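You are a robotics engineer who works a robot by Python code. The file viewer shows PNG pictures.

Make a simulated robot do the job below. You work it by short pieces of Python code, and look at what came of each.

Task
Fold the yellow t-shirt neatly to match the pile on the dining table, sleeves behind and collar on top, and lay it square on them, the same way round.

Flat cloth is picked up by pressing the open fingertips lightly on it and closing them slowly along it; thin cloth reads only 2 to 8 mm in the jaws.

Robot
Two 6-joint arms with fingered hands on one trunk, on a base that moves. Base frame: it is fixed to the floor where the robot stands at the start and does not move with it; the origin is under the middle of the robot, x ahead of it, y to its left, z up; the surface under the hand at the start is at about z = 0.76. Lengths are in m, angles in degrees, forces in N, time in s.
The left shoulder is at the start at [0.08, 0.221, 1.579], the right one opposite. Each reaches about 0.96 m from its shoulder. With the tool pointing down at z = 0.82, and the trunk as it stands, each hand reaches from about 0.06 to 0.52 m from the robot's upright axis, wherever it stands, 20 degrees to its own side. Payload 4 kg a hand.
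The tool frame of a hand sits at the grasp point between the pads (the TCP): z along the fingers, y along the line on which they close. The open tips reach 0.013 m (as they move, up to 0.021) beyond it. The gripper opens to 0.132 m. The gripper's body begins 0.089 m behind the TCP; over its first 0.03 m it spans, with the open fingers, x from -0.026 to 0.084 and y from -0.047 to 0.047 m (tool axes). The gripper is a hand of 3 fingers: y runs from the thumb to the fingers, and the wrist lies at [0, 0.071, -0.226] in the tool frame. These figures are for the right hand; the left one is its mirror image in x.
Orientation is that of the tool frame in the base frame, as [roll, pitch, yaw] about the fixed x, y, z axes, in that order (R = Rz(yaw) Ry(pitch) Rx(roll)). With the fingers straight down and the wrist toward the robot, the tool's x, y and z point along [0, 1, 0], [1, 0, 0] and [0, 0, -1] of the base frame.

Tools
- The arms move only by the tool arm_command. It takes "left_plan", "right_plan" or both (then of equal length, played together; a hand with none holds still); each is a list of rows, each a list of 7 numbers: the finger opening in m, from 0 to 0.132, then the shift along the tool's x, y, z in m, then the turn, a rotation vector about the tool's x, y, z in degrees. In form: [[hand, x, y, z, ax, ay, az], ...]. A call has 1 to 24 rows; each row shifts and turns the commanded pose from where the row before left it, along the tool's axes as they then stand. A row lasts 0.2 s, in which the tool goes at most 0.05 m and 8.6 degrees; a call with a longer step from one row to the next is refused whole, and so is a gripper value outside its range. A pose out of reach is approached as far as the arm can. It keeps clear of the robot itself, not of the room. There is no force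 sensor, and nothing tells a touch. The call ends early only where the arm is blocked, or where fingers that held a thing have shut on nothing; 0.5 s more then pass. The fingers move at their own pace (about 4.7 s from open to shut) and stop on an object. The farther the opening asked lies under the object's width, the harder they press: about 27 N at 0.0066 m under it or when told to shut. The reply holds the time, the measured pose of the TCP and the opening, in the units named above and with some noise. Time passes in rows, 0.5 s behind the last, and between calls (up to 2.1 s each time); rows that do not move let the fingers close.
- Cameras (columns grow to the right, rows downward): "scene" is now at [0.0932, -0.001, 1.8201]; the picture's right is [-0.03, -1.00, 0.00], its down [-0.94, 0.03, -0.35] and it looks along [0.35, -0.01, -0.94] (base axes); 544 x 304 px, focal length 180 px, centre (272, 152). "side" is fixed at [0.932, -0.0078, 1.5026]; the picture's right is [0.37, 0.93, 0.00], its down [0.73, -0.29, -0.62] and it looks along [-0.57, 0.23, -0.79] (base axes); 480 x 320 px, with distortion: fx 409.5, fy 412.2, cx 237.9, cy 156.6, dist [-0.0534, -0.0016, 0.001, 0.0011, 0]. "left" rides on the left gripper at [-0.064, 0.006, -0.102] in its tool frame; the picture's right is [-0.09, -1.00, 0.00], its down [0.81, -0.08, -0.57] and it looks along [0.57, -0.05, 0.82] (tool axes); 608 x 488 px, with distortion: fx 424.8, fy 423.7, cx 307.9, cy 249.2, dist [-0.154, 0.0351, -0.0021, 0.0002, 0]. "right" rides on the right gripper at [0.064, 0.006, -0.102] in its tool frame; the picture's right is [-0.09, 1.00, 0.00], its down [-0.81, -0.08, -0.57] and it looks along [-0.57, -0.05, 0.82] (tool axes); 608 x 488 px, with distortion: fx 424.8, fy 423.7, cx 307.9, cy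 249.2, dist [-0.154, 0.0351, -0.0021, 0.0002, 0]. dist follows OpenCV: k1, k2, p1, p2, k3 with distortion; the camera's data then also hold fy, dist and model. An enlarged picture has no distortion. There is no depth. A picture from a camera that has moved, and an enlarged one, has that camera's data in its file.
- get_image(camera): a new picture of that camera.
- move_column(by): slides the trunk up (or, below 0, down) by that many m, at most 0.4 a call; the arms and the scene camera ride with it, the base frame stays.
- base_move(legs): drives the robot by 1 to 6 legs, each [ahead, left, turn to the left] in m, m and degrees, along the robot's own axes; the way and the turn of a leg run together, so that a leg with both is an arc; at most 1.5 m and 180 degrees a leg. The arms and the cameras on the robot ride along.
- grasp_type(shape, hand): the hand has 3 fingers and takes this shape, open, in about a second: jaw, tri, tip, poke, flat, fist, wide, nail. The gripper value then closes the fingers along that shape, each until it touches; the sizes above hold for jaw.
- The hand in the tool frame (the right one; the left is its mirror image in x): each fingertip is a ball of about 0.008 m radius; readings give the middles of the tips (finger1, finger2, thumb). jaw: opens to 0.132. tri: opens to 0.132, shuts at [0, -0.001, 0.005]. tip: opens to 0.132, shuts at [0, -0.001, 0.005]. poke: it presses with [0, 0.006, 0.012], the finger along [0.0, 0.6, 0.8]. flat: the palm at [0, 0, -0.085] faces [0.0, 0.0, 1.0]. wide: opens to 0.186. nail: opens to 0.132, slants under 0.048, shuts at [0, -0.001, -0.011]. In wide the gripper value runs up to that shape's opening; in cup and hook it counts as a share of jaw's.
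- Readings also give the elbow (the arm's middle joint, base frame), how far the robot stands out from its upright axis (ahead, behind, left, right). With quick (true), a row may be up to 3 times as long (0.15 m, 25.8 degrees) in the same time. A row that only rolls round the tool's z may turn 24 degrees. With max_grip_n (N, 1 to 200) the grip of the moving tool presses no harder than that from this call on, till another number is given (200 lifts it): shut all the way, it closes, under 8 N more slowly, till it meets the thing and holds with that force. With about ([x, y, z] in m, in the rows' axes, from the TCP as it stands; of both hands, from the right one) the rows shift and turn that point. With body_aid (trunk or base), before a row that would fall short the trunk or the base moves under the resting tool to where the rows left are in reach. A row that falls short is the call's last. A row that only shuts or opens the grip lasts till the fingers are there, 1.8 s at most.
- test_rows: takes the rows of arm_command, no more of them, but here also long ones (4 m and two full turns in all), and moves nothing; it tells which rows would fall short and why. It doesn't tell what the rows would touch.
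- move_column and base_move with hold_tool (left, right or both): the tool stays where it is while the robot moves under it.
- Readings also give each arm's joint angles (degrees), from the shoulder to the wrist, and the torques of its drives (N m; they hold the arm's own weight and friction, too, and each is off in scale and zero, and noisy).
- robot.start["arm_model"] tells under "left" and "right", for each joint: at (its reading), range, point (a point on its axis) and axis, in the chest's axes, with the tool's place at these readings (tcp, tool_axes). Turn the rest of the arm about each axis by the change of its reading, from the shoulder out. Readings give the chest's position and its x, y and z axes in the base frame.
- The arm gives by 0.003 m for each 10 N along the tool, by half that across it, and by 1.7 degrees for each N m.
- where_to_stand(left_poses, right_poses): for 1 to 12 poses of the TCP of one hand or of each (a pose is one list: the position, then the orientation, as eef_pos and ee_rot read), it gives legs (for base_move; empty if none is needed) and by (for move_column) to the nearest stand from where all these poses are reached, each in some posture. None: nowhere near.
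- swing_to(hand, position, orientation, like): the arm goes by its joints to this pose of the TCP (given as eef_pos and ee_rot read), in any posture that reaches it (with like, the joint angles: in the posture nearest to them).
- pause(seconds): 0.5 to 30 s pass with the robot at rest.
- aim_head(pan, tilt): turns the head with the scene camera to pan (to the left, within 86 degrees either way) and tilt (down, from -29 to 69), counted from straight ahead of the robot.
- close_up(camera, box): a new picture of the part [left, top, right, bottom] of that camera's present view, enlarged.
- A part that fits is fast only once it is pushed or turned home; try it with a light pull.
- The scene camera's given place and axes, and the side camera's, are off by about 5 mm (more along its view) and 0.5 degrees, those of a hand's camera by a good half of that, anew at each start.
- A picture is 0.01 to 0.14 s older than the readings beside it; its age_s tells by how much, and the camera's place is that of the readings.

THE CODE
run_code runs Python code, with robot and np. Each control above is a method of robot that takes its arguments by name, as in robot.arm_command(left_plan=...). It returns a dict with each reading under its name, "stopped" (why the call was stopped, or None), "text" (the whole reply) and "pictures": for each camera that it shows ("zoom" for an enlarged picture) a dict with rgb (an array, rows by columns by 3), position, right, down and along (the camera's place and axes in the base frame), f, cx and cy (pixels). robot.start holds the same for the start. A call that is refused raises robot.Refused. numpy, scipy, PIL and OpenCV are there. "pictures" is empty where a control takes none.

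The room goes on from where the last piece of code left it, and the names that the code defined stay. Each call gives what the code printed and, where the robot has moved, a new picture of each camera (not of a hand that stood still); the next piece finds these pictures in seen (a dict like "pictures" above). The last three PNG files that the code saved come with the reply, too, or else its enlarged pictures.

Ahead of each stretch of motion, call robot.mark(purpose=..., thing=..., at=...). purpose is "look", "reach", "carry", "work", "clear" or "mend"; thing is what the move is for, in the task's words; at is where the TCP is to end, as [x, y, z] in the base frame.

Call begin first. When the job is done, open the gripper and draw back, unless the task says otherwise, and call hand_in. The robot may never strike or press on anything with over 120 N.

Request:
begin()

```text
The code runs in /workdir/runs/start0.
t: 0.0
left_eef_pos: [0.6053, 0.309, 0.9599]
left_ee_rot: [-179.9, 0.0, 90.0]
left_opening: 0.132
left_shape: jaw
left_fingertips: [[-0.0118, 0.0743, 0.0052], [0.0119, 0.0742, 0.0049], [0.0003, -0.0755, 0.0047]]
left_joint angles: [8.4, 46.5, 0.0, 20.6, -5.6, -106.5, -8.1]
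left_joint torques: [0.33, 22.73, -0.19, 4.63, -0.01, -0.74, -0.16]
left_elbow: [0.375, 0.264, 1.348]
right_eef_pos: [0.6299, -0.1308, 1.009]
right_ee_rot: [-180.0, 0.0, 90.1]
right_opening: 0.132
right_shape: jaw
right_fingertips: [[0.012, 0.074, 0.0056], [-0.0113, 0.0734, 0.005], [0.0009, -0.0756, 0.0041]]
right_joint angles: [-8.3, 47.3, 0.0, 28.0, 5.8, -114.7, 8.7]
right_joint torques: [-2.05, 21.36, -0.03, 6.86, 0.12, -0.57, -0.11]
right_elbow: [0.378, -0.178, 1.353]
trunk travel left (down, up): [-0.832, 0.008]
robot x, y, heading: [-0.0007, 0.0025, -0.0]
stands out: [0.76, 0.29, 0.35, 0.3]
chest position: [0.006, 0.0008, 1.587]
chest axes: [[1.0, 0.0, -0.0038], [0.0, 1.0, -0.0005], [0.0038, 0.0005, 1.0]]
head pan, tilt: [-1.9, 69.4]
at 0 s; pictures: scene, right, left, side
```

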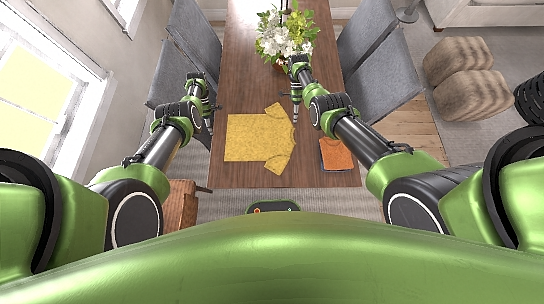

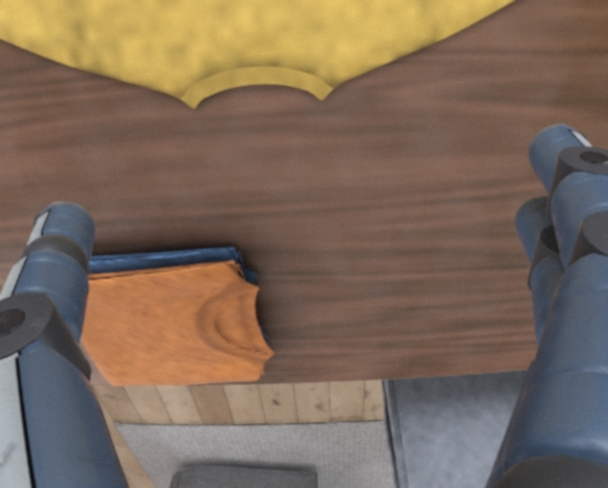

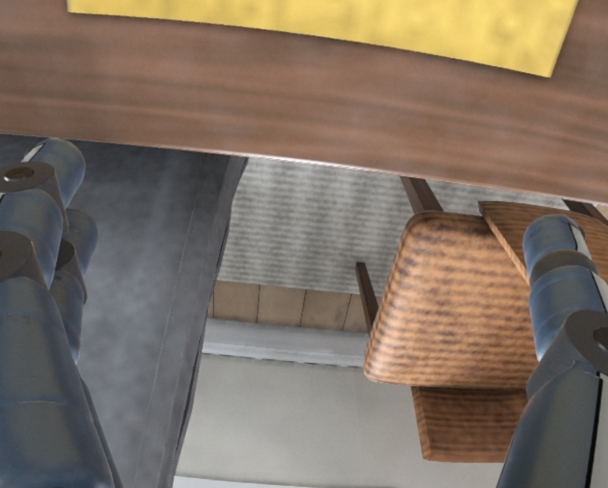

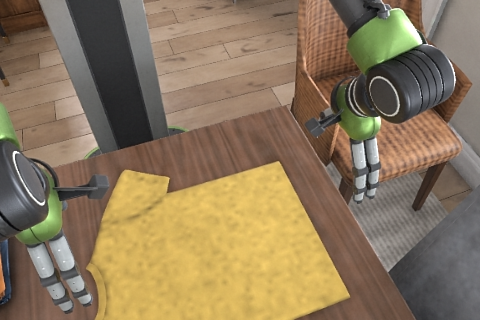

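```python
import numpy as np, json
from PIL import Image
print(robot.start.keys())
for k,v in robot.start['pictures'].items():
    print(k,{a:b for a,b in v.items() if a!='rgb'})
print(robot.start['arm_model'])
r=robot.close_up(camera='scene',box=[205,85,375,195])
print(r['text'])
z=r['pictures']['zoom']; print({a:b for a,b in z.items() if a!='rgb'}, z['rgb'].shape)
Z0=z
r=robot.close_up(camera='scene',box=[305,125,370,180])
Z1=r['pictures']['zoom']
r=robot.close_up(camera='right',box=[70,220,310,410])
Z2=r['pictures']['zoom']
```

```text
dict_keys(['stopped', 'text', 't', 'left_eef_pos', 'left_ee_rot', 'left_opening', 'left_shape', 'left_fingertips', 'left_joint angles', 'left_joint torques', 'left_elbow', 'right_eef_pos', 'right_ee_rot', 'right_opening', 'right_shape', 'right_fingertips', 'right_joint angles', 'right_joint torques', 'right_elbow', 'trunk travel left (down, up)', 'robot x, y, heading', 'stands out', 'chest position', 'chest axes', 'head pan, tilt', 'pictures', 'arm_model'])
scene {'position': array([ 9.3200e-02, -1.0000e-03,  1.8201e+00]), 'right': array([-3.370e-02, -9.994e-01,  6.000e-04]), 'down': array([-0.9368,  0.0314, -0.3486]), 'along': array([ 0.3484, -0.0123, -0.9373]), 'f': 179.5, 'cx': 272.0, 'cy': 152.0, 'age_s': 0.024}
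right {'position': array([ 0.6345, -0.0665,  1.1098]), 'right': array([ 0.9959, -0.0897, -0.0017]), 'down': array([-0.0724, -0.8156,  0.5742]), 'along': array([-0.0529, -0.5717, -0.8188]), 'f': 424.8, 'cx': 307.9, 'cy': 249.2, 'fy': 423.7, 'dist': array([-0.154 ,  0.0351, -0.0021,  0.0002,  0.    ]), 'model': 'radial', 'age_s': 0.035}
left {'position': array([0.611 , 0.2447, 1.062 ]), 'right': array([-0.9955, -0.0944,  0.0022]), 'down': array([-0.076 ,  0.814 ,  0.5758]), 'along': array([-0.0562,  0.5731, -0.8176]), 'f': 424.8, 'cx': 307.9, 'cy': 249.2, 'fy': 423.7, 'dist': array([-0.154 ,  0.0351, -0.0021,  0.0002,  0.    ]), 'model': 'radial', 'age_s': 0.021}
side {'position': array([ 0.932 , -0.0078,  1.5026]), 'right': array([0.371 , 0.9286, 0.    ]), 'down': array([ 0.7294, -0.2914, -0.6189]), 'along': array([-0.5747,  0.2296, -0.7855]), 'f': 409.5, 'cx': 237.9, 'cy': 156.6, 'fy': 412.2, 'dist': array([-0.0534, -0.0016,  0.001 ,  0.0011,  0.    ]), 'model': 'radial', 'age_s': 0.053}
{'left': {'at': [8.42, 46.49, 0.0, 20.58, -5.62, -106.54, -8.09], 'range': [[-107.0, 107.0], [-66.0, 124.0], [0.0, 0.0], [2.0, 147.0], [-164.0, 164.0], [-115.0, 115.0], [-172.0, 172.0]], 'point': [[0.0736, 0.22, 0.0961], [0.074, 0.22, -0.0075], [0.155, 0.232, -0.0846], [0.3698, 0.2638, -0.237], [0.4551, 0.2765, -0.3142], [0.6674, 0.3079, -0.404], [0.6227, 0.3079, -0.4579]], 'axis': [[-0.0038, -0.0005, 1.0], [0.1465, -0.9892, 0.0001], [0.0, 0.0, 0.0], [0.1465, -0.9892, 0.0001], [-0.9125, -0.1351, 0.3861], [0.1084, -0.99, -0.0903], [0.6378, -0.0004, 0.7702]], 'slides': [False, False, False, False, False, False, False], 'tcp': [0.5981, 0.308, -0.6301], 'tool_axes': [[0.0, 1.0, 0.0006], [1.0, 0.0, 0.0065], [0.0065, 0.0006, -1.0]]}, 'right': {'at': [-8.26, 47.3, 0.0, 28.02, 5.79, -114.72, 8.7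], 'range': [[-107.0, 107.0], [-66.0, 124.0], [0.0, 0.0], [2.0, 147.0], [-164.0, 164.0], [-115.0, 115.0], [-172.0, 172.0]], 'point': [[0.0736, -0.2217, 0.0959], [0.074, -0.2216, -0.0077], [0.1561, -0.2097, -0.0837], [0.3731, -0.1782, -0.233], [0.4685, -0.1644, -0.297], [0.6914, -0.132, -0.3552], [0.6468, -0.132, -0.4091]], 'axis': [[0.0038, 0.0005, -1.0], [0.1437, -0.9896, 0.0], [0.0, 0.0, 0.0], [0.1437, -0.9896, 0.0], [0.9582, 0.1391, -0.2498], [0.118, -0.9882, -0.0976], [-0.6373, 0.0, -0.7707]], 'slides': [False, False, False, False, False, False, False], 'tcp': [0.6223, -0.1318, -0.5813], 'tool_axes': [[-0.0014, 1.0, 0.0012], [1.0, 0.0014, 0.0072], [0.0072, 0.0012, -1.0]]}}
2.76 times; it has an f, cx and cy of its own
{'position': array([ 9.3200e-02, -1.0000e-03,  1.8201e+00]), 'right': array([-3.370e-02, -9.994e-01,  6.000e-04]), 'down': array([-0.9368,  0.0314, -0.3486]), 'along': array([ 0.3484, -0.0123, -0.9373]), 'f': 496.1, 'cx': 222.3, 'cy': 185.2, 'age_s': 0.024} (304, 544, 3)
at 0 s; pictures: 002_zoom.png, 003_zoom.png, 004_zoom.png
```

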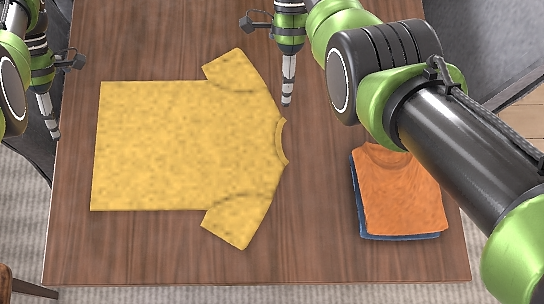

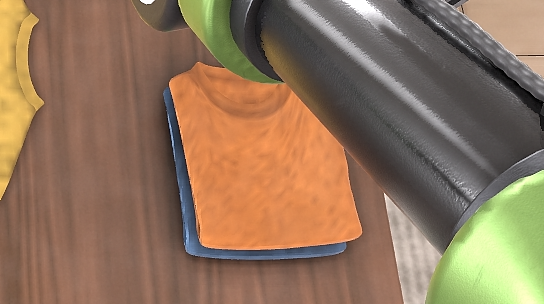

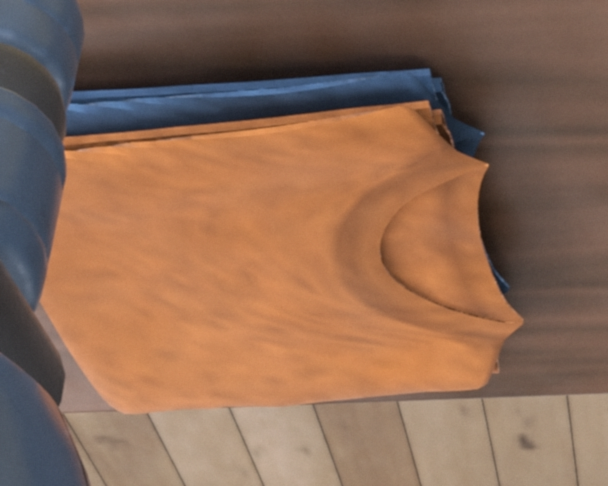

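```python
import cv2
def proj(c,P):
    P=np.asarray(P,float); d=P-c['position']
    x=d@c['right'];y=d@c['down'];z=d@c['along']
    x=x/z;y=y/z
    if 'dist' in c and c['dist'] is not None:
        k1,k2,p1,p2,k3=c['dist'];r2=x*x+y*y
        g=1+k1*r2+k2*r2*r2+k3*r2**3
        x,y=x*g+2*p1*x*y+p2*(r2+2*x*x),y*g+p1*(r2+2*y*y)+2*p2*x*y
    return np.stack([c['f']*x+c['cx'],c.get('fy',c['f'])*y+c['cy']],-1)
def ray(c,uv):
    x=(uv[0]-c['cx'])/c['f'];y=(uv[1]-c['cy'])/c.get('fy',c['f'])
    if 'dist' in c and c['dist'] is not None:
        p=cv2.undistortPoints(np.array([[[x,y]]],float),np.eye(3),np.array(c['dist'],float))
        x,y=p[0,0]
    d=x*c['right']+y*c['down']+c['along'];return d/np.linalg.norm(d)
def hit(c,uv,z=0.76):
    d=ray(c,uv);return c['position']+d*(z-c['position'][2])/d[2]
def tri(obs):
    A=np.zeros((3,3));b=np.zeros(3)
    for c,uv in obs:
        d=ray(c,uv);M=np.eye(3)-np.outer(d,d);A+=M;b+=M@c['position']
    P=np.linalg.solve(A,b)
    return P,[np.round(proj(c,P)-uv,1) for c,uv in obs]
def top(c,xr=(0.25,0.85),yr=(-0.55,0.4),z=0.76,s=1000,grid=0.05,name=None):
    # up = +x, left=+y
    H=int(round((xr[1]-xr[0])*s));W=int(round((yr[1]-yr[0])*s))
    X=xr[1]-(np.arange(H)+.5)/s;Y=yr[1]-(np.arange(W)+.5)/s
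    P=np.stack([np.repeat(X[:,None],W,1),np.repeat(Y[None],H,0),np.full((H,W),z)],-1)
    uv=proj(c,P).astype(np.float32)
    d=(P-c['position']); dz=d@c['along']
    bad=(dz<=0.01)|((((d@c['right'])/dz)**2+((d@c['down'])/dz)**2)>3)
    im=cv2.remap(np.ascontiguousarray(c['rgb']),uv[...,0],uv[...,1],cv2.INTER_CUBIC)
    im[bad]=0
    if grid:
        ov=im.copy()
        for x in np.arange(np.ceil(xr[0]/grid)*grid,xr[1],grid):
            r=int(round((xr[1]-x)*s));cv2.line(ov,(0,r),(W,r),(255,255,255),1)
        for y in np.arange(np.ceil(yr[0]/grid)*grid,yr[1],grid):
            r=int(round((yr[1]-y)*s));cv2.line(ov,(r,0),(r,H),(255,255,255),1)
        im=cv2.addWeighted(im,.75,ov,.25,0)
        for x in np.arange(np.ceil(xr[0]/grid)*grid,xr[1],grid):
            r=int(round((xr[1]-x)*s));cv2.putText(im,'%.2f'%x,(2,r-2),0,.4,(0,255,255),1)
        for y in np.arange(np.ceil(yr[0]/grid)*grid,yr[1],grid):
            r=int(round((yr[1]-y)*s));cv2.putText(im,'%.2f'%y,(r-15,12),0,.4,(0,255,255),1)
    if name: Image.fromarray(im).save(name)
    return im
S0=robot.start['pictures']
top(Z0,name='a.png',s=1200);
top(S0['side'],name='b.png',s=1200);
r=robot.close_up(camera='scene',box=[255,95,320,180]); Z3=r['pictures']['zoom']
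Image.fromarray(Z3['rgb']).resize((1088,608),Image.BICUBIC).save('c.png')
```

```text
at 0 s; pictures: a.png, b.png, c.png
```

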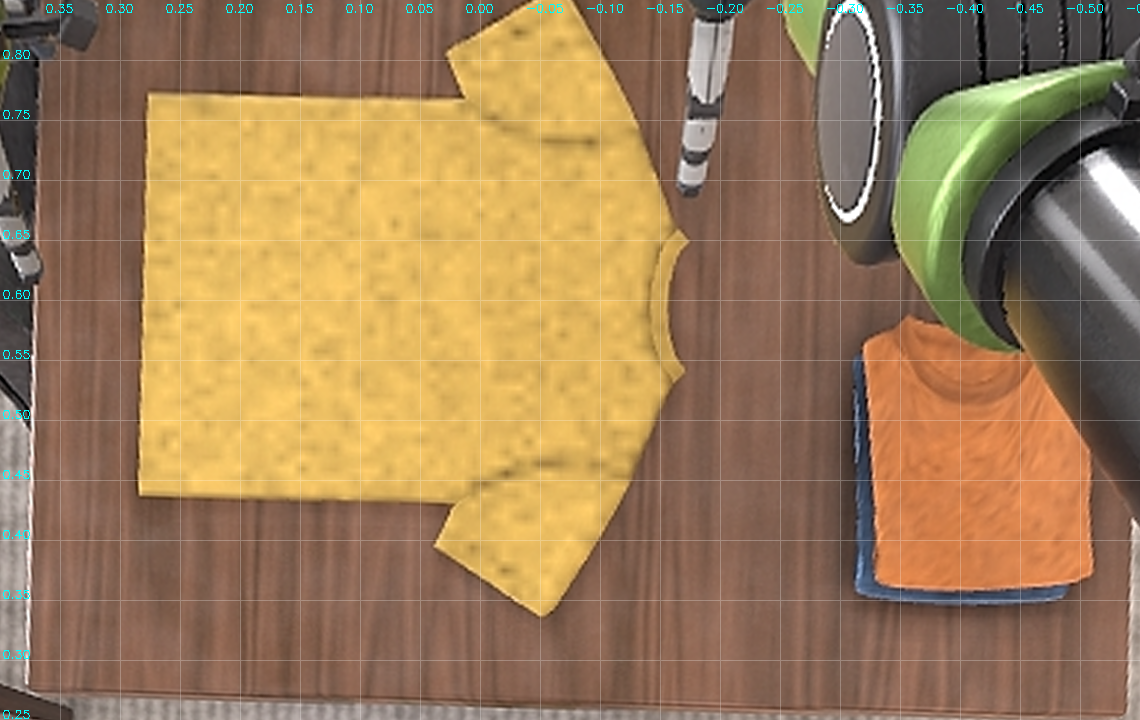

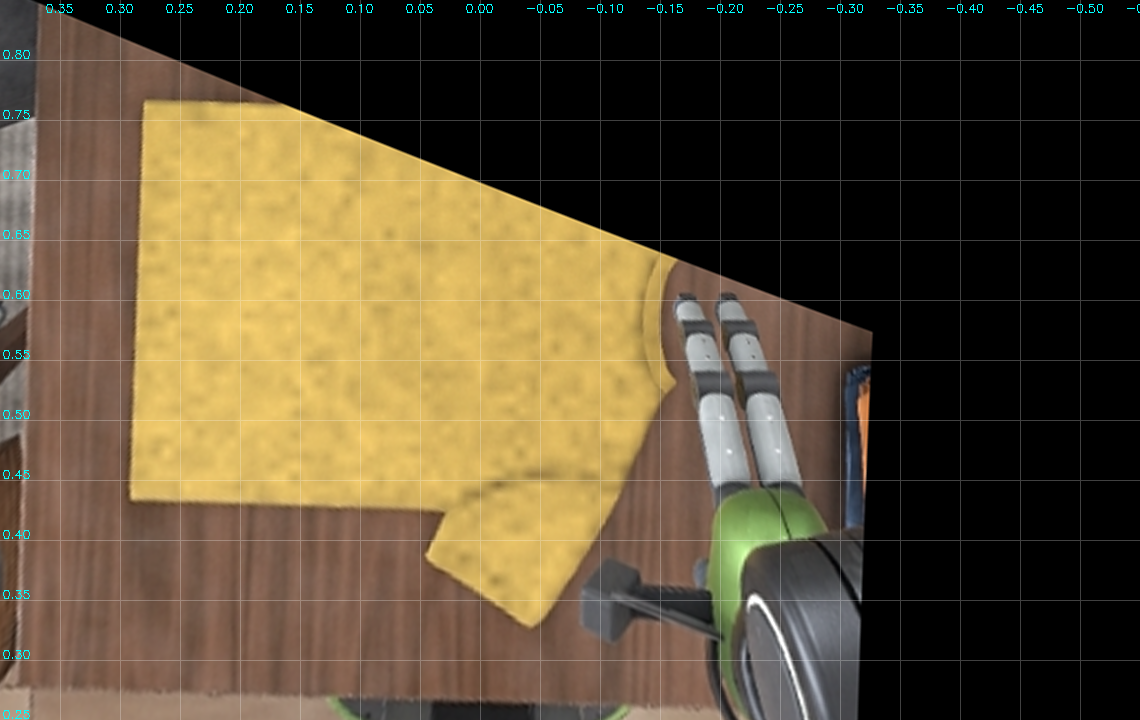

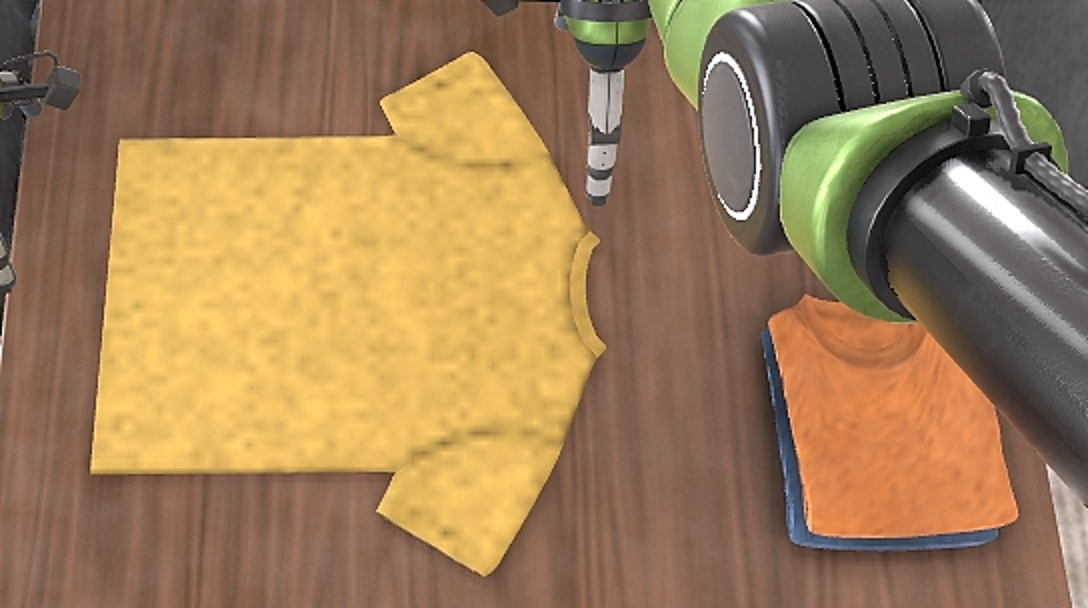

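```python
r=robot.close_up(camera='right',box=[200,230,290,330]); ZA=r['pictures']['zoom']
r=robot.close_up(camera='right',box=[160,40,360,140]); ZB=r['pictures']['zoom']
r=robot.close_up(camera='side',box=[0,220,70,320]); ZC=r['pictures']['zoom']
```

```text
at 0 s; pictures: 006_zoom.png, 007_zoom.png, 008_zoom.png
```

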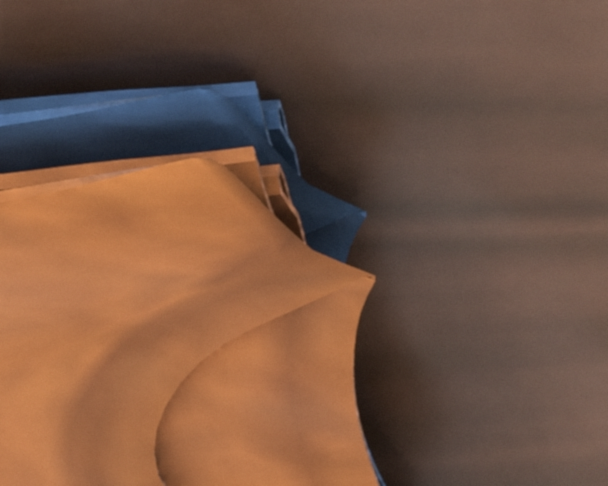

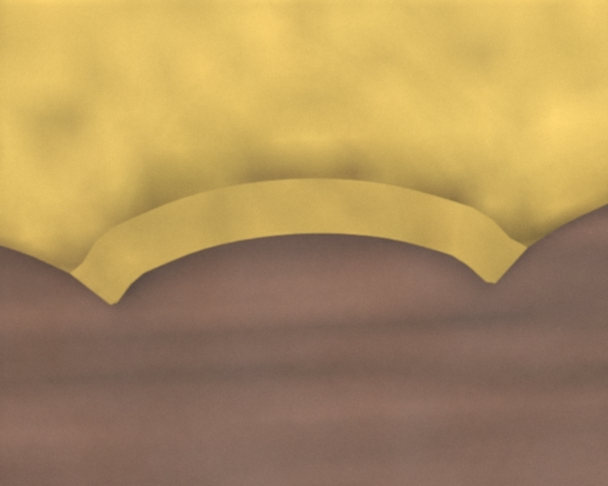

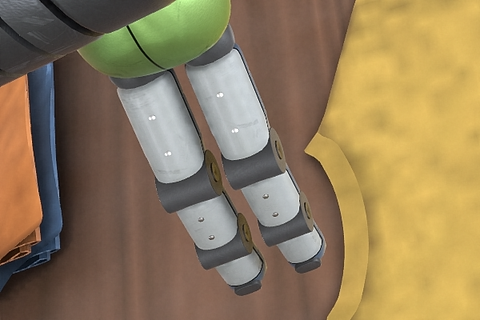

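```python
r=robot.close_up(camera='side',box=[70,155,200,270]); ZD=r['pictures']['zoom']
r=robot.close_up(camera='left',box=[440,0,600,100]); ZE=r['pictures']['zoom']
r=robot.close_up(camera='scene',box=[312,150,362,178]); ZF=r['pictures']['zoom']
```

```text
at 0 s; pictures: 009_zoom.png, 010_zoom.png, 011_zoom.png
```

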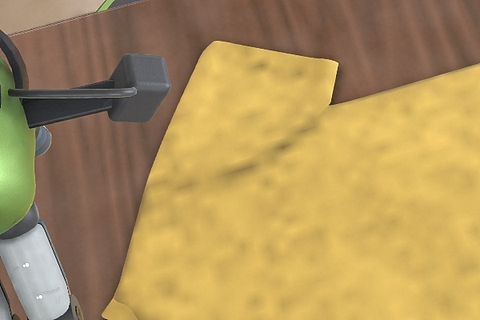

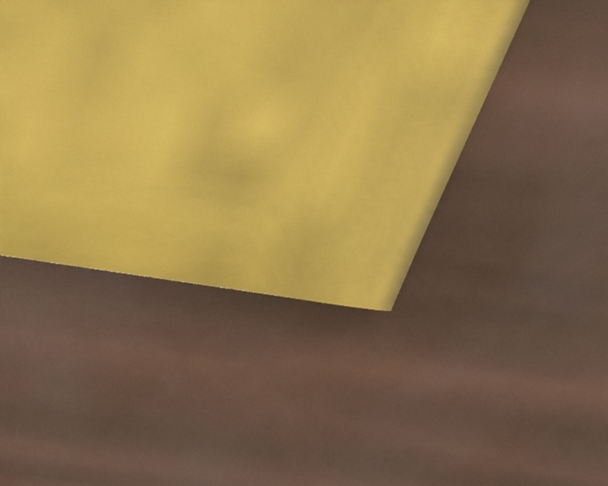

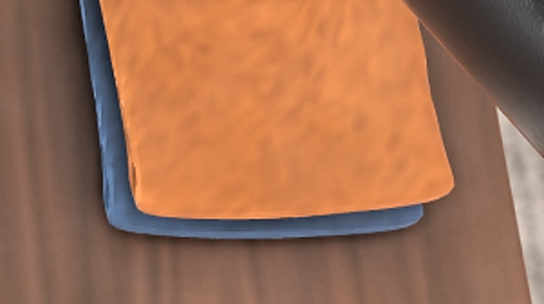

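```python
np.set_printoptions(precision=4,suppress=True,linewidth=150)
sc,sd,cl,cr=S0['scene'],S0['side'],S0['left'],S0['right']
print('hem near',tri([(ZE,(391,311)),(sd,(279,161)),(Z3,(45.5,236.5))]))
print('hem far',tri([(cl,(68,12)),(sd,(349.5,297)),(Z3,(59.5,70))]))
print('collar near',tri([(ZB,(114,305)),(ZC,(303,150)),(Z3,(303,175))]))
print('collar far',tri([(ZB,(494,284)),(Z3,(300,119.5))]))
for n,c,uv in [('hem near L',ZE,(391,311)),('hem near S',sd,(279,161)),('hem near Sc',Z3,(45.5,236.5)),('hem far L',cl,(68,12)),('hem far S',sd,(349.5,297)),('hem far Sc',Z3,(59.5,70)),('col n R',ZB,(114,305)),('col n S',ZC,(303,150)),('col n Sc',Z3,(303,175)),('col f R',ZB,(494,284)),('col f Sc',Z3,(300,119.5))]:
    print(n,hit(c,uv,0.76),hit(c,uv,0.77))
print('pile collar tip left',tri([(ZA,(375,277)),(Z1,(197,62))]))
print('pile near right corner',tri([(Z2,(122,412)),(Z1,(361,236))]))
print('pile shoulder left',tri([(ZA,(254,147)),(Z1,(168,82)),(ZC,(42,247))]))
print('blue shoulder left',tri([(ZA,(255,82)),(Z1,(163,91)),(ZC,(60,247))]))
top(Z2,xr=(0.3,0.65),yr=(-0.55,-0.25),z=0.79,s=2500,grid=0.025,name='a.png');
top(Z1,xr=(0.3,0.65),yr=(-0.55,-0.25),z=0.79,s=2500,grid=0.025,name='b.png');
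```

```text
hem near (array([0.4362, 0.287 , 0.7643]), [array([ -8.9, -11.7]), array([-1.7, -0.3]), array([-3.1, -0.2])])
hem far (array([0.7675, 0.2766, 0.7631]), [array([-1. , -1.8]), array([-0.3,  0.2]), array([-0.9,  0.2])])
collar near (array([ 0.5333, -0.1639,  0.7654]), [array([10.6, 20.8]), array([-1.8, -0.8]), array([-3.7,  1. ])])
collar far (array([ 0.6383, -0.1657,  0.7756]), [array([ 6.9, 25.4]), array([-3.6,  1.2])])
hem near L [0.4307 0.2897 0.76  ] [0.4367 0.2882 0.77  ]
hem near S [0.4354 0.2919 0.76  ] [0.4421 0.2879 0.77  ]
hem near Sc [0.437  0.2827 0.76  ] [0.4338 0.2801 0.77  ]
hem far L [0.7685 0.2781 0.76  ] [0.7633 0.2769 0.77  ]
hem far S [0.7667 0.2784 0.76  ] [0.7689 0.2746 0.77  ]
hem far Sc [0.7699 0.2757 0.76  ] [0.7636 0.2731 0.77  ]
col n R [ 0.5301 -0.1594  0.76  ] [ 0.5331 -0.1568  0.77  ]
col n S [ 0.5313 -0.1641  0.76  ] [ 0.5367 -0.162   0.77  ]
col n Sc [ 0.5373 -0.1715  0.76  ] [ 0.5331 -0.1699  0.77  ]
col f R [ 0.637  -0.1632  0.76  ] [ 0.6369 -0.1604  0.77  ]
col f Sc [ 0.6488 -0.1749  0.76  ] [ 0.6436 -0.1733  0.77  ]
pile collar tip left (array([ 0.5652, -0.3393,  0.7913]), [array([21.6, 30.9]), array([-5.3,  4.7])])
pile near right corner (array([ 0.3537, -0.484 ,  0.7955]), [array([ 9.6, 13.8]), array([-6.7,  5.1])])
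pile shoulder left (array([ 0.5459, -0.3061,  0.7844]), [array([25.5, 19.9]), array([-4.7,  3.6]), array([-2.5, -2.7])])
blue shoulder left (array([ 0.5425, -0.3032,  0.7674]), [array([16.9, 25.3]), array([-5.4,  3.4]), array([-1.8,  0.2])])
at 0 s; pictures: a.png, b.png
```

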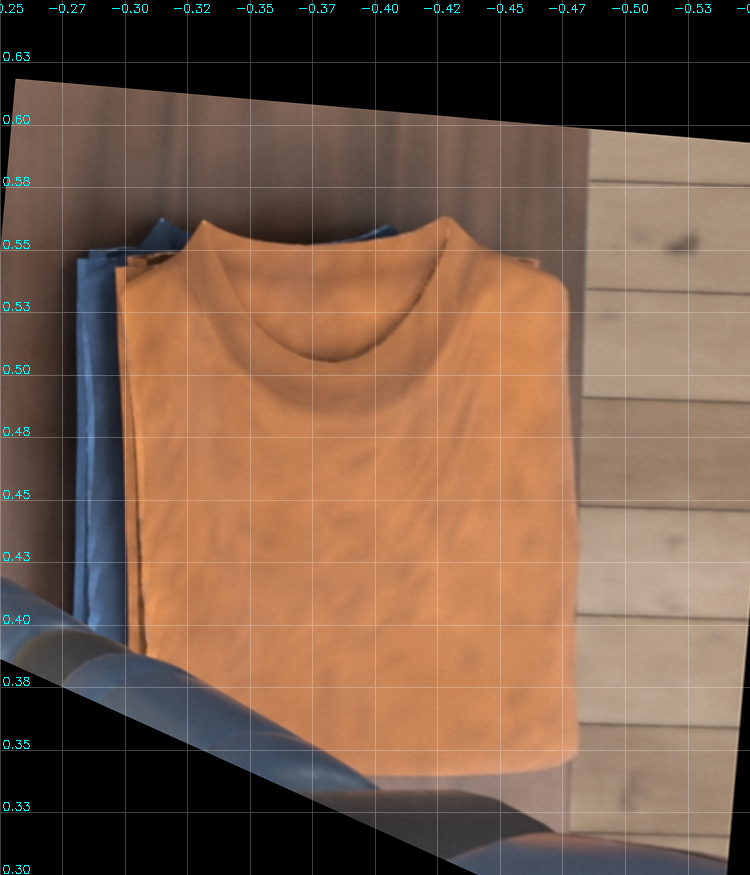

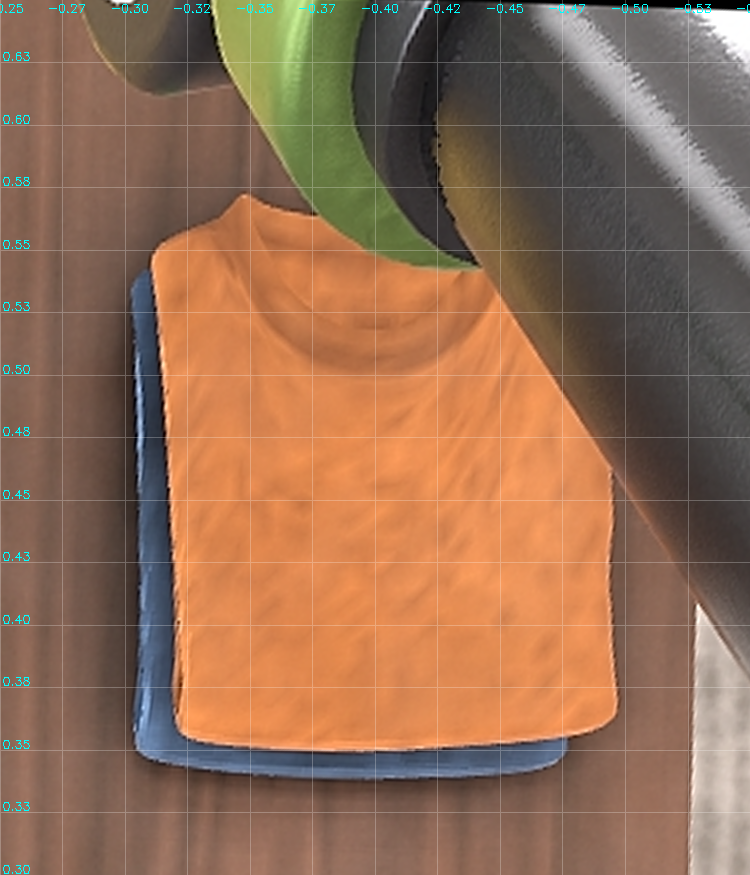

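```python
from scipy.spatial.transform import Rotation as Rot, Slerp
from scipy.optimize import least_squares
AM=robot.start['arm_model']
def fk(side,q,full=False):
    m=AM[side];R=np.eye(3);t=np.zeros(3);pts=[]
    for i in range(7):
        a=np.array(m['axis'][i],float);p=np.array(m['point'][i])
        pts.append(R@p+t)
        if np.linalg.norm(a)<.5: continue
        Ri=Rot.from_rotvec(a/np.linalg.norm(a)*np.radians(q[i]-m['at'][i])).as_matrix()
        t=t+R@(p-Ri@p);R=R@Ri
    Rt=Rot.from_matrix(np.array(m['tool_axes']).T).as_matrix()
    if full: return R@np.array(m['tcp'])+t,R@Rt,pts
    return R@np.array(m['tcp'])+t,R@Rt
IDX=[0,1,3,4,5,6]
def chest(bx=0,by=0,h=0,dz=0):
    Rz=Rot.from_euler('z',h,degrees=True).as_matrix()
    return np.array([bx,by,0])+Rz@np.array([0.006,0,1.587+dz]),Rz@Rot.from_euler('y',0.22,degrees=True).as_matrix()
def ik(side,P,R,ch,q0=None):
    m=AM[side];cp,cR=ch
    Pc=cR.T@(np.array(P)-cp);Rc=cR.T@R
    q0=np.array(m['at'] if q0 is None else q0,float)
    rg=np.array(m['range'])[IDX]
    def f(x):
        q=np.zeros(7);q[IDX]=x
        p,r=fk(side,q)
        return np.r_[p-Pc,0.2*Rot.from_matrix(r@Rc.T).as_rotvec()]
    s=least_squares(f,np.clip(q0[IDX],rg[:,0]+.1,rg[:,1]-.1),bounds=(rg[:,0],rg[:,1]),x_scale=50,xtol=1e-8,ftol=1e-10,gtol=1e-12,max_nfev=60)
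    q=np.zeros(7);q[IDX]=s.x
    return q,np.linalg.norm(s.fun)
def Rdown(yaw=90,tx=0,ty=0):
    # fingers down, tool y heading = yaw-90 ; tx: about tool x, ty: about tool y
    return (Rot.from_euler('xyz',[180,0,yaw],degrees=True)*Rot.from_euler('XY',[tx,ty],degrees=True)).as_matrix()
def eul(R): return list(Rot.from_matrix(R).as_euler('xyz',degrees=True))
e=[180,0,88]
print(robot.where_to_stand(left_poses=[[.445,.268,.775]+e,[.755,.257,.775]+e,[.68,.26,.85]+e],right_poses=[[.365,-.03,.775]+e,[.815,-.045,.775]+e,[.68,-.04,.92]+e]))
# column and base
for uv in [(45,0),(70,0),(120,0),(141,0),(100,152),(122,148),(152,140),(166,136)]:
    d=ray(sd,uv);p=sd['position']
    print(uv,[np.round(p+d*(x-p[0])/d[0],3) for x in (0.0,-0.1,-0.2)])
for uv in [(248,208),(273,200),(299,206)]:
    print(uv,[hit(sc,uv,z) for z in (0.2,0.3,0.4)])
r=robot.close_up(camera='scene',box=[170,160,390,235]); 
r=robot.close_up(camera='side',box=[0,0,320,200]); 
```

```text
{'stopped': None, 'text': 'legs: None\nby: None', 'legs': None, 'by': None, 'pictures': {}}
(45, 0) [array([ 0.   , -0.102,  1.013]), array([-0.1  , -0.112,  0.961]), array([-0.2  , -0.122,  0.908])]
(70, 0) [array([ 0.   , -0.05 ,  1.001]), array([-0.1  , -0.055,  0.947]), array([-0.2  , -0.059,  0.893])]
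(120, 0) [array([0.   , 0.06 , 0.974]), array([-0.1  ,  0.068,  0.917]), array([-0.2  ,  0.075,  0.861])]
(141, 0) [array([0.   , 0.11 , 0.962]), array([-0.1  ,  0.122,  0.905]), array([-0.2  ,  0.135,  0.847])]
(100, 152) [array([ 0.   , -0.116,  0.479]), array([-0.1  , -0.127,  0.369]), array([-0.2  , -0.139,  0.259])]
(122, 148) [array([ 0.   , -0.046,  0.468]), array([-0.1  , -0.05 ,  0.357]), array([-0.2  , -0.054,  0.246])]
(152, 140) [array([0.   , 0.055, 0.464]), array([-0.1  ,  0.062,  0.352]), array([-0.2  ,  0.068,  0.241])]
(166, 136) [array([-0.   ,  0.103,  0.463]), array([-0.1  ,  0.115,  0.352]), array([-0.2  ,  0.127,  0.24 ])]
(248, 208) [array([0.1871, 0.2021, 0.2   ]), array([0.1813, 0.1895, 0.3   ]), array([0.1755, 0.177 , 0.4   ])]
(273, 200) [array([ 0.2468, -0.0159,  0.2   ]), array([ 0.2373, -0.015 ,  0.3   ]), array([ 0.2278, -0.0141,  0.4   ])]
(299, 206) [array([ 0.1888, -0.2391,  0.2   ]), array([ 0.1829, -0.2244,  0.3   ]), array([ 0.177 , -0.2097,  0.4   ])]
at 0 s; pictures: scene, side, 013_zoom.png, 014_zoom.png
```

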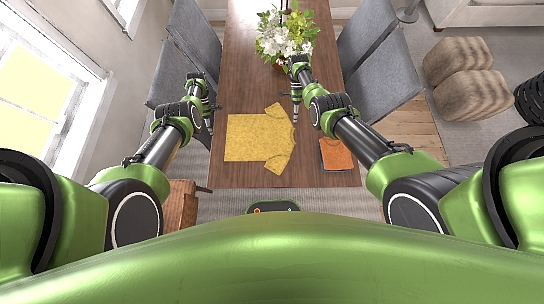

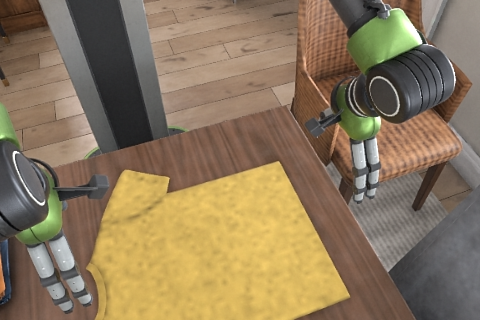

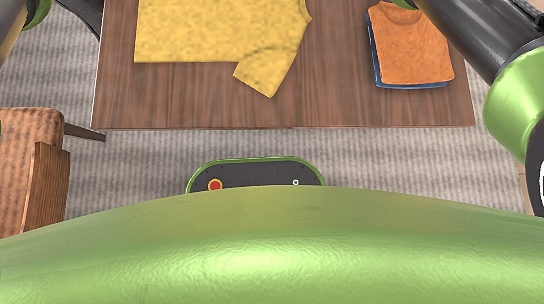

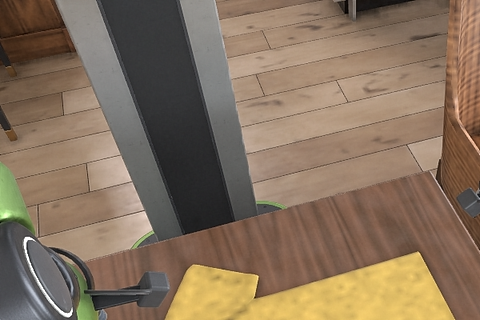

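```python
def margin(side,q):
    rg=np.array(AM[side]['range'])[IDX];x=q[IDX]
    return np.minimum(x-rg[:,0],rg[:,1]-x).min()
for bx in (0,0.08,0.15,0.2):
  for dz in (-0.1,-0.2,-0.3,-0.4):
    ch=chest(bx,0,0,dz);out=[]
    for side,P in [('left',(.445,.268,.775)),('left',(.6,.265,.82)),('left',(.755,.257,.775)),('right',(.365,-.03,.775)),('right',(.5,-.03,.92)),('right',(.65,-.03,.78)),('right',(.68,-.04,.92)),('right',(.815,-.045,.775))]:
        q,er=ik(side,P,Rdown(88),ch)
        out.append('%4.0f/%3.0f'%(er*1000,margin(side,q)))
    print(bx,dz,' '.join(out))
```

```text
0 -0.1    2/  0    9/ 10  115/ 10    0/  3   62/  0   67/ 10   32/ 10  164/ 10
0 -0.2   91/  0   26/  0   77/ 10  109/  0  103/  0   29/ 10    7/  1  126/ 10
0 -0.3  142/  0   60/  0   49/ 10  156/  0  156/  0    1/  3   26/  0   98/ 10
0 -0.4  208/  0  116/  0   30/  0  215/  0  205/  0   24/  0   74/  0   79/ 10
0.08 -0.1   12/  0   12/  0   68/ 10    0/  4  102/  0   25/ 10    9/  0  115/ 10
0.08 -0.2  130/  0   69/  0   30/ 10  142/  0  152/  0    3/  0   38/  0   77/ 10
0.08 -0.3  190/  0  119/  0    1/  2  193/  0  209/  0   43/  0   87/  0   49/ 10
0.08 -0.4  260/  0  181/  0   30/  0  253/  0  258/  0   85/  0  135/  0   30/  0
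0.15 -0.1   10/  0   34/  0   30/ 10    0/  8  135/  0    0/ 12   50/  0   75/ 10
0.15 -0.2  161/  0  108/  0    2/  0   19/  0  190/  0   42/  0   86/  0   37/ 10
0.15 -0.3  227/  0  168/  0   39/  0  219/  0  248/  0   83/  0  139/  0    8/  4
0.15 -0.4  300/  0  234/  0   87/  0  279/  0  299/  0  135/  0  188/  0   14/  0
0.2 -0.1    4/  0   38/  0    4/ 10    0/ 12  157/  0    0/  5   74/  0   48/ 10
0.2 -0.2  182/  0  136/  0   34/  0    3/  0  213/  0   50/  0  119/  0    9/ 10
0.2 -0.3  249/  0  200/  0   70/  0  234/  0  272/  0  113/  0  174/  0   19/  0
0.2 -0.4  325/  0  269/  0  127/  0  292/  0  324/  0  168/  0  223/  0   54/  0
at 0 s; pictures: none, as the robot has not moved
```

```python
import time
def ikall(side,P,R,ch):
    # analytic-like: spherical wrist. returns list of (q,margin)
    m=AM[side];sols=[]
    cp,cR=ch;Pc=cR.T@(np.array(P)-cp);Rc=cR.T@R
    p0,R0,pts=fk(side,np.array(m['at'],float),True)
    wt=R0.T@(pts[5]-p0)
    W=Pc+Rc@wt
    sh=np.array(m['point'][1]);el=np.array(m['point'][3]);wr=np.array(m['point'][5])
    L1=np.linalg.norm(el-sh);L2=np.linalg.norm(wr-el)
    def pitch(v): return np.degrees(np.arctan2(v[2],np.hypot(v[0],v[1])))
    d=W-sh;D=np.linalg.norm(d)
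    if D>L1+L2-1e-4: return [],D-(L1+L2)
    az=np.degrees(np.arctan2(d[1],d[0]));az0=np.degrees(np.arctan2((wr-sh)[1],(wr-sh)[0]))
    s1=np.sign(m['axis'][0][2])
    a=np.degrees(np.arccos((L1*L1+D*D-L2*L2)/(2*L1*D)));b=np.degrees(np.arccos((L2*L2+D*D-L1*L1)/(2*L2*D)))
    q=np.array(m['at'],float)
    q[0]+=s1*(az-az0);q[1]+=(pitch(d)-a)-pitch(el-sh);q[3]+=(a+b)-(pitch(wr-el)-pitch(el-sh))
    _,Rn=fk(side,q)
    qq=q.copy()
    # rotation still needed, expressed in start-wrist frame
    Rarm=Rn@R0.T
    Rw=Rarm.T@Rc@R0.T
    a5,a6,a7=[np.array(m['axis'][i])/np.linalg.norm(m['axis'][i]) for i in (4,5,6)]
    v=Rw@a7
    def rot(ax,t): return Rot.from_rotvec(ax*t).as_matrix()
    # a5.v = a5.rot(a6,t)a7
    A=a5@(a7-a6*(a6@a7));B=a5@np.cross(a6,a7);C=a5@v-(a5@a6)*(a6@a7)
    h=np.hypot(A,B);ph=np.arctan2(B,A);dl=np.arccos(np.clip(C/h,-1,1))
    def ang(ax,u,w):
        u=u-ax*(ax@u);w=w-ax*(ax@w);return np.arctan2(ax@np.cross(u,w),u@w)
    for t6 in (ph+dl,ph-dl):
        t5=ang(a5,rot(a6,t6)@a7,v)
        R7=(rot(a5,t5)@rot(a6,t6)).T@Rw
        t7=ang(a7,a6,R7@a6)
        s=q.copy();s[4:]=(np.array(m['at'][4:])+np.degrees([t5,t6,t7])+180)%360-180
        sols.append((s,margin(side,s)))
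    return sols,0
s,_=ikall('right',(.5,-.2,.8),Rdown(70),chest())
for q,mg in s:
    p,r=fk('right',q);cp,cR=chest();print(q,mg,cp+cR@p,eul(cR@r))
pts=[('left',(.445,.268,.775)),('left',(.6,.265,.82)),('left',(.755,.257,.775)),('right',(.365,-.03,.775)),('right',(.5,-.03,.92)),('right',(.65,-.03,.78)),('right',(.68,-.04,.92)),('right',(.815,-.045,.775))]
for bx,dz in [(0,-0.2),(0,-0.35),(0.1,-0.1),(0.1,-0.2),(0.1,-0.3),(0.2,-0.2)]:
    print('stand',bx,dz)
    for yaw in (88,45,0,-45,-70,-92,-115,-135,180,135):
        out=[]
        for side,P in pts:
            s,er=ikall(side,P,Rdown(yaw),chest(bx,0,0,dz))
            out.append('   far%3.0f '%(er*1000) if not s else '%4.0f,%4.0f '%(s[0][1],s[1][1]))
        print('%5d'%yaw,'|'.join(out))
```

```text
stand 0 -0.2
   88  -19, -19 | -12, -12 |   far116 | -14, -14 | -31, -31 |   far 44 |   far 11 |   far186 
   45   -6,  -6 |  -3,  -3 |   far 97 |   6,   6 | -11, -11 |   far 16 |   4,   4 |   far160 
    0   18,  18 |  18,  18 |   far 54 |  21,  35 |  14,  14 |  25,  40 |  23,  23 |   far112 
  -45   13,  41 |  13,  40 |   far 10 |  -5,   9 |  -1,  13 |   7,  30 |   5,  23 |   far 72 
  -70   -4,  10 |  -4,  11 |   5,  23 |  -3,  13 | -13,  -3 | -15,  -6 | -14,  -4 |   far 62 
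  -92   -7,   6 | -10,   1 |  -9,   2 |  13,  37 |   3,  19 |   3,  22 |  -2,  13 |   far 64 
 -115   11,  36 |   7,  29 |   far  1 |  22,  33 |  17,  22 |  17,  51 |  13,  37 |   far 76 
 -135   20,  38 |  17,  38 |   far 15 |  20,  20 |  11,  11 |  24,  44 |  21,  28 |   far 94 
  180    9,   9 |  13,  13 |   far 60 |  -5,  -5 | -13, -13 |   far  9 |   8,   8 |   far142 
  135  -12, -12 |  -6,  -6 |   far102 | -19, -19 | -33, -33 |   far 42 |   far  7 |   far179 
stand 0 -0.35
   88  -43, -43 | -36, -36 |   far 60 | -35, -35 | -47, -47 | -13, -13 | -27, -27 |   far134 
   45  -26, -26 | -22, -22 |   far 39 | -12, -12 | -25, -25 |  -2,  -2 | -13, -13 |   far106 
    0   -1,  -1 |   1,   1 |  24,  26 |  14,  14 |  -4,  -4 |  19,  19 |   7,   7 |   far 56 
  -45   11,  20 |  11,  22 |  13,  40 |  -7,   4 |  -0,   6 |   3,  20 |   4,  17 |   far 12 
  -70   -6,   5 |  -5,   6 |  -3,  12 |  -5,   7 | -12,  -5 | -15,  -6 | -14,  -5 |   far  2 
  -92   -8,   2 | -11,  -1 | -12,  -2 |  11,  16 |   4,   8 |  -1,  14 |  -3,   8 |   far  4 
 -115    8,  19 |   5,  20 |   5,  25 |  12,  12 |   2,   2 |  13,  33 |  12,  20 |   far 17 
 -135   16,  16 |  17,  19 |  16,  40 |   1,   1 |  -5,  -5 |  21,  23 |  12,  12 |   far 36 
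  180   -9,  -9 |  -4,  -4 |  13,  13 | -25, -25 | -27, -27 |   1,   1 |  -8,  -8 |   far 87 
  135  -33, -33 | -26, -26 |   far 44 | -43, -43 | -50, -50 | -13, -13 | -25, -25 |   far127 
stand 0.1 -0.1
   88   -9,  -4 | -11,  -5 |   far 83 |   4,   4 | -20, -20 |   far 22 |  -9,  -9 |   far149 
   45    7,   7 |   4,   4 |   far 66 |  23,  25 |  -0,  -0 |  18,  22 |   4,   4 |   far124 
    0   24,  31 |  24,  26 |   far 28 |  23,  44 |  21,  27 |  26,  47 |  23,  28 |   far 81 
  -45   20,  44 |  16,  47 |  27,  30 | -15,  -6 |  -4,  11 |   9,  32 |   4,  23 |   far 45 
  -70   -2,  14 |  -2,  14 |   7,  26 |  15,  42 |  -7,   6 | -13,  -4 | -16,  -8 |   far 38 
  -92    1,  18 |  -8,   5 |  -7,   4 |  24,  45 |  10,  33 |  10,  34 |   2,  20 |   far 40 
 -115   20,  44 |  12,  38 |  19,  36 |  25,  37 |  20,  29 |  23,  57 |  15,  41 |   far 52 
 -135   25,  47 |  21,  47 |  24,  24 |  22,  24 |  17,  17 |  26,  48 |  22,  30 |   far 68 
  180   19,  19 |  19,  19 |   far 35 |   3,   3 |  -9,  -9 |  18,  22 |   7,   6 |   far112 
  135    1,   1 |   0,   0 |   far 71 | -16,  -4 | -25, -25 |   far 23 |  -8,  -8 |   far145 
stand 0.1 -0.2
   88  -20, -20 | -23, -23 |   far 28 | -10, -10 | -34, -34 |  -5,  -5 | -25, -25 |   far 98 
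   45   -7,  -7 | -11, -11 |   far 10 |  12,  12 | -12, -12 |   8,   8 |  -8,  -8 |   far 72 
    0   18,  18 |  13,  13 |  24,  30 |  19,  30 |  14,  14 |  23,  32 |  15,  15 |   far 26 
  -45   14,  29 |  12,  38 |  16,  47 | -15,  -7 |  -5,   7 |   3,  23 |   2,  18 |  14,  32 
  -70   -5,   9 |  -4,  10 |  -1,  16 |   9,  28 |  -7,   4 | -14,  -5 | -16,  -8 | -11,  -0 
  -92   -3,  13 |  -9,   2 | -11,   0 |  20,  30 |   8,  21 |   4,  25 |   0,  15 |   3,  22 
 -115   15,  29 |   8,  30 |   9,  32 |  24,  24 |  15,  15 |  17,  44 |  14,  28 |  22,  24 
 -135   22,  31 |  18,  33 |  19,  49 |  11,  11 |   4,   4 |  23,  33 |  18,  18 |   far 12 
  180    6,   6 |   6,   6 |  23,  27 | -12, -12 | -21, -21 |   9,   9 |  -6,  -6 |   far 58 
  135  -15, -15 | -16, -16 |   far 15 | -21, -21 | -41, -41 |  -5,  -5 | -24, -24 |   far 94 
stand 0.1 -0.3
   88  -37, -37 | -39, -39 | -12, -11 | -25, -25 | -45, -45 | -22, -22 | -38, -38 |   far 57 
   45  -21, -21 | -23, -23 |  -4,  -4 |  -1,  -1 | -22, -22 |  -5,  -5 | -18, -18 |   far 29 
    0    5,   5 |   1,   1 |  16,  16 |  14,  14 |  -0,  -0 |  20,  20 |   5,   5 |  24,  33 
  -45   12,  13 |  11,  25 |  13,  38 | -15,  -7 |  -5,   3 |   1,  18 |   2,  13 |   7,  29 
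  -70   -7,   5 |  -5,   6 |  -3,  11 |   6,  12 |  -7,   1 | -14,  -6 | -16,  -8 | -12,  -2 
  -92   -5,   9 | -10,   0 | -11,  -1 |  14,  14 |   9,   9 |   2,  19 |  -0,  11 |  -2,  15 
 -115   12,  13 |   7,  23 |   5,  25 |  11,  11 |   1,   1 |  15,  31 |  14,  15 |  13,  42 
 -135   16,  16 |  18,  19 |  16,  35 |  -2,  -2 |  -8,  -8 |  20,  20 |   7,   7 |  21,  39 
  180   -7,  -7 |  -5,  -5 |  12,  12 | -26, -26 | -31, -31 |  -4,  -4 | -16, -16 |   far 15 
  135  -30, -30 | -29, -29 |  -6,  -6 | -38, -38 | -54, -54 | -22, -22 | -37, -37 |   far 52 
stand 0.2 -0.2
   88  -17, -17 | -27, -27 | -12, -10 |  -1,  -1 | -33, -33 | -13, -13 | -33, -33 |   far 14 
   45   -4,  -4 | -14, -14 |  -1,  -1 |  24,  25 |  -9,  -9 |   5,   5 | -13, -13 |  17,  17 
    0   21,  21 |  12,  12 |  21,  21 |  11,  23 |  11,  11 |  22,  31 |  12,  12 |  24,  35 
  -45   17,  21 |  13,  28 |  14,  44 |   8,  23 | -13,  -3 |  -0,  17 |  -0,  13 |   7,  29 
  -70  -10,   2 |  -5,   9 |  -2,  14 |  21,  24 |   1,   8 |  -9,   2 | -13,  -3 | -14,  -5 
  -92    9,  21 |  -7,   6 | -10,   1 |  22,  22 |  11,  11 |   8,  31 |   4,  19 |   2,  21 
 -115   22,  22 |  10,  27 |   8,  31 |  11,  11 |   8,   8 |  19,  38 |  17,  21 |  16,  49 
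 -135   24,  24 |  20,  30 |  18,  42 |  -0,  -0 |  -4,  -4 |  24,  25 |  10,  10 |  23,  40 
  180    2,   2 |   2,   2 |  16,  16 | -17, -17 | -29, -29 |  -0,  -0 | -15, -15 |  19,  19 
  135  -15, -15 | -20, -21 |  -4,  -4 | -18, -18 | -45, -45 | -16, -16 | -35, -35 |   far 12
at 0 s; pictures: none, as the robot has not moved
```

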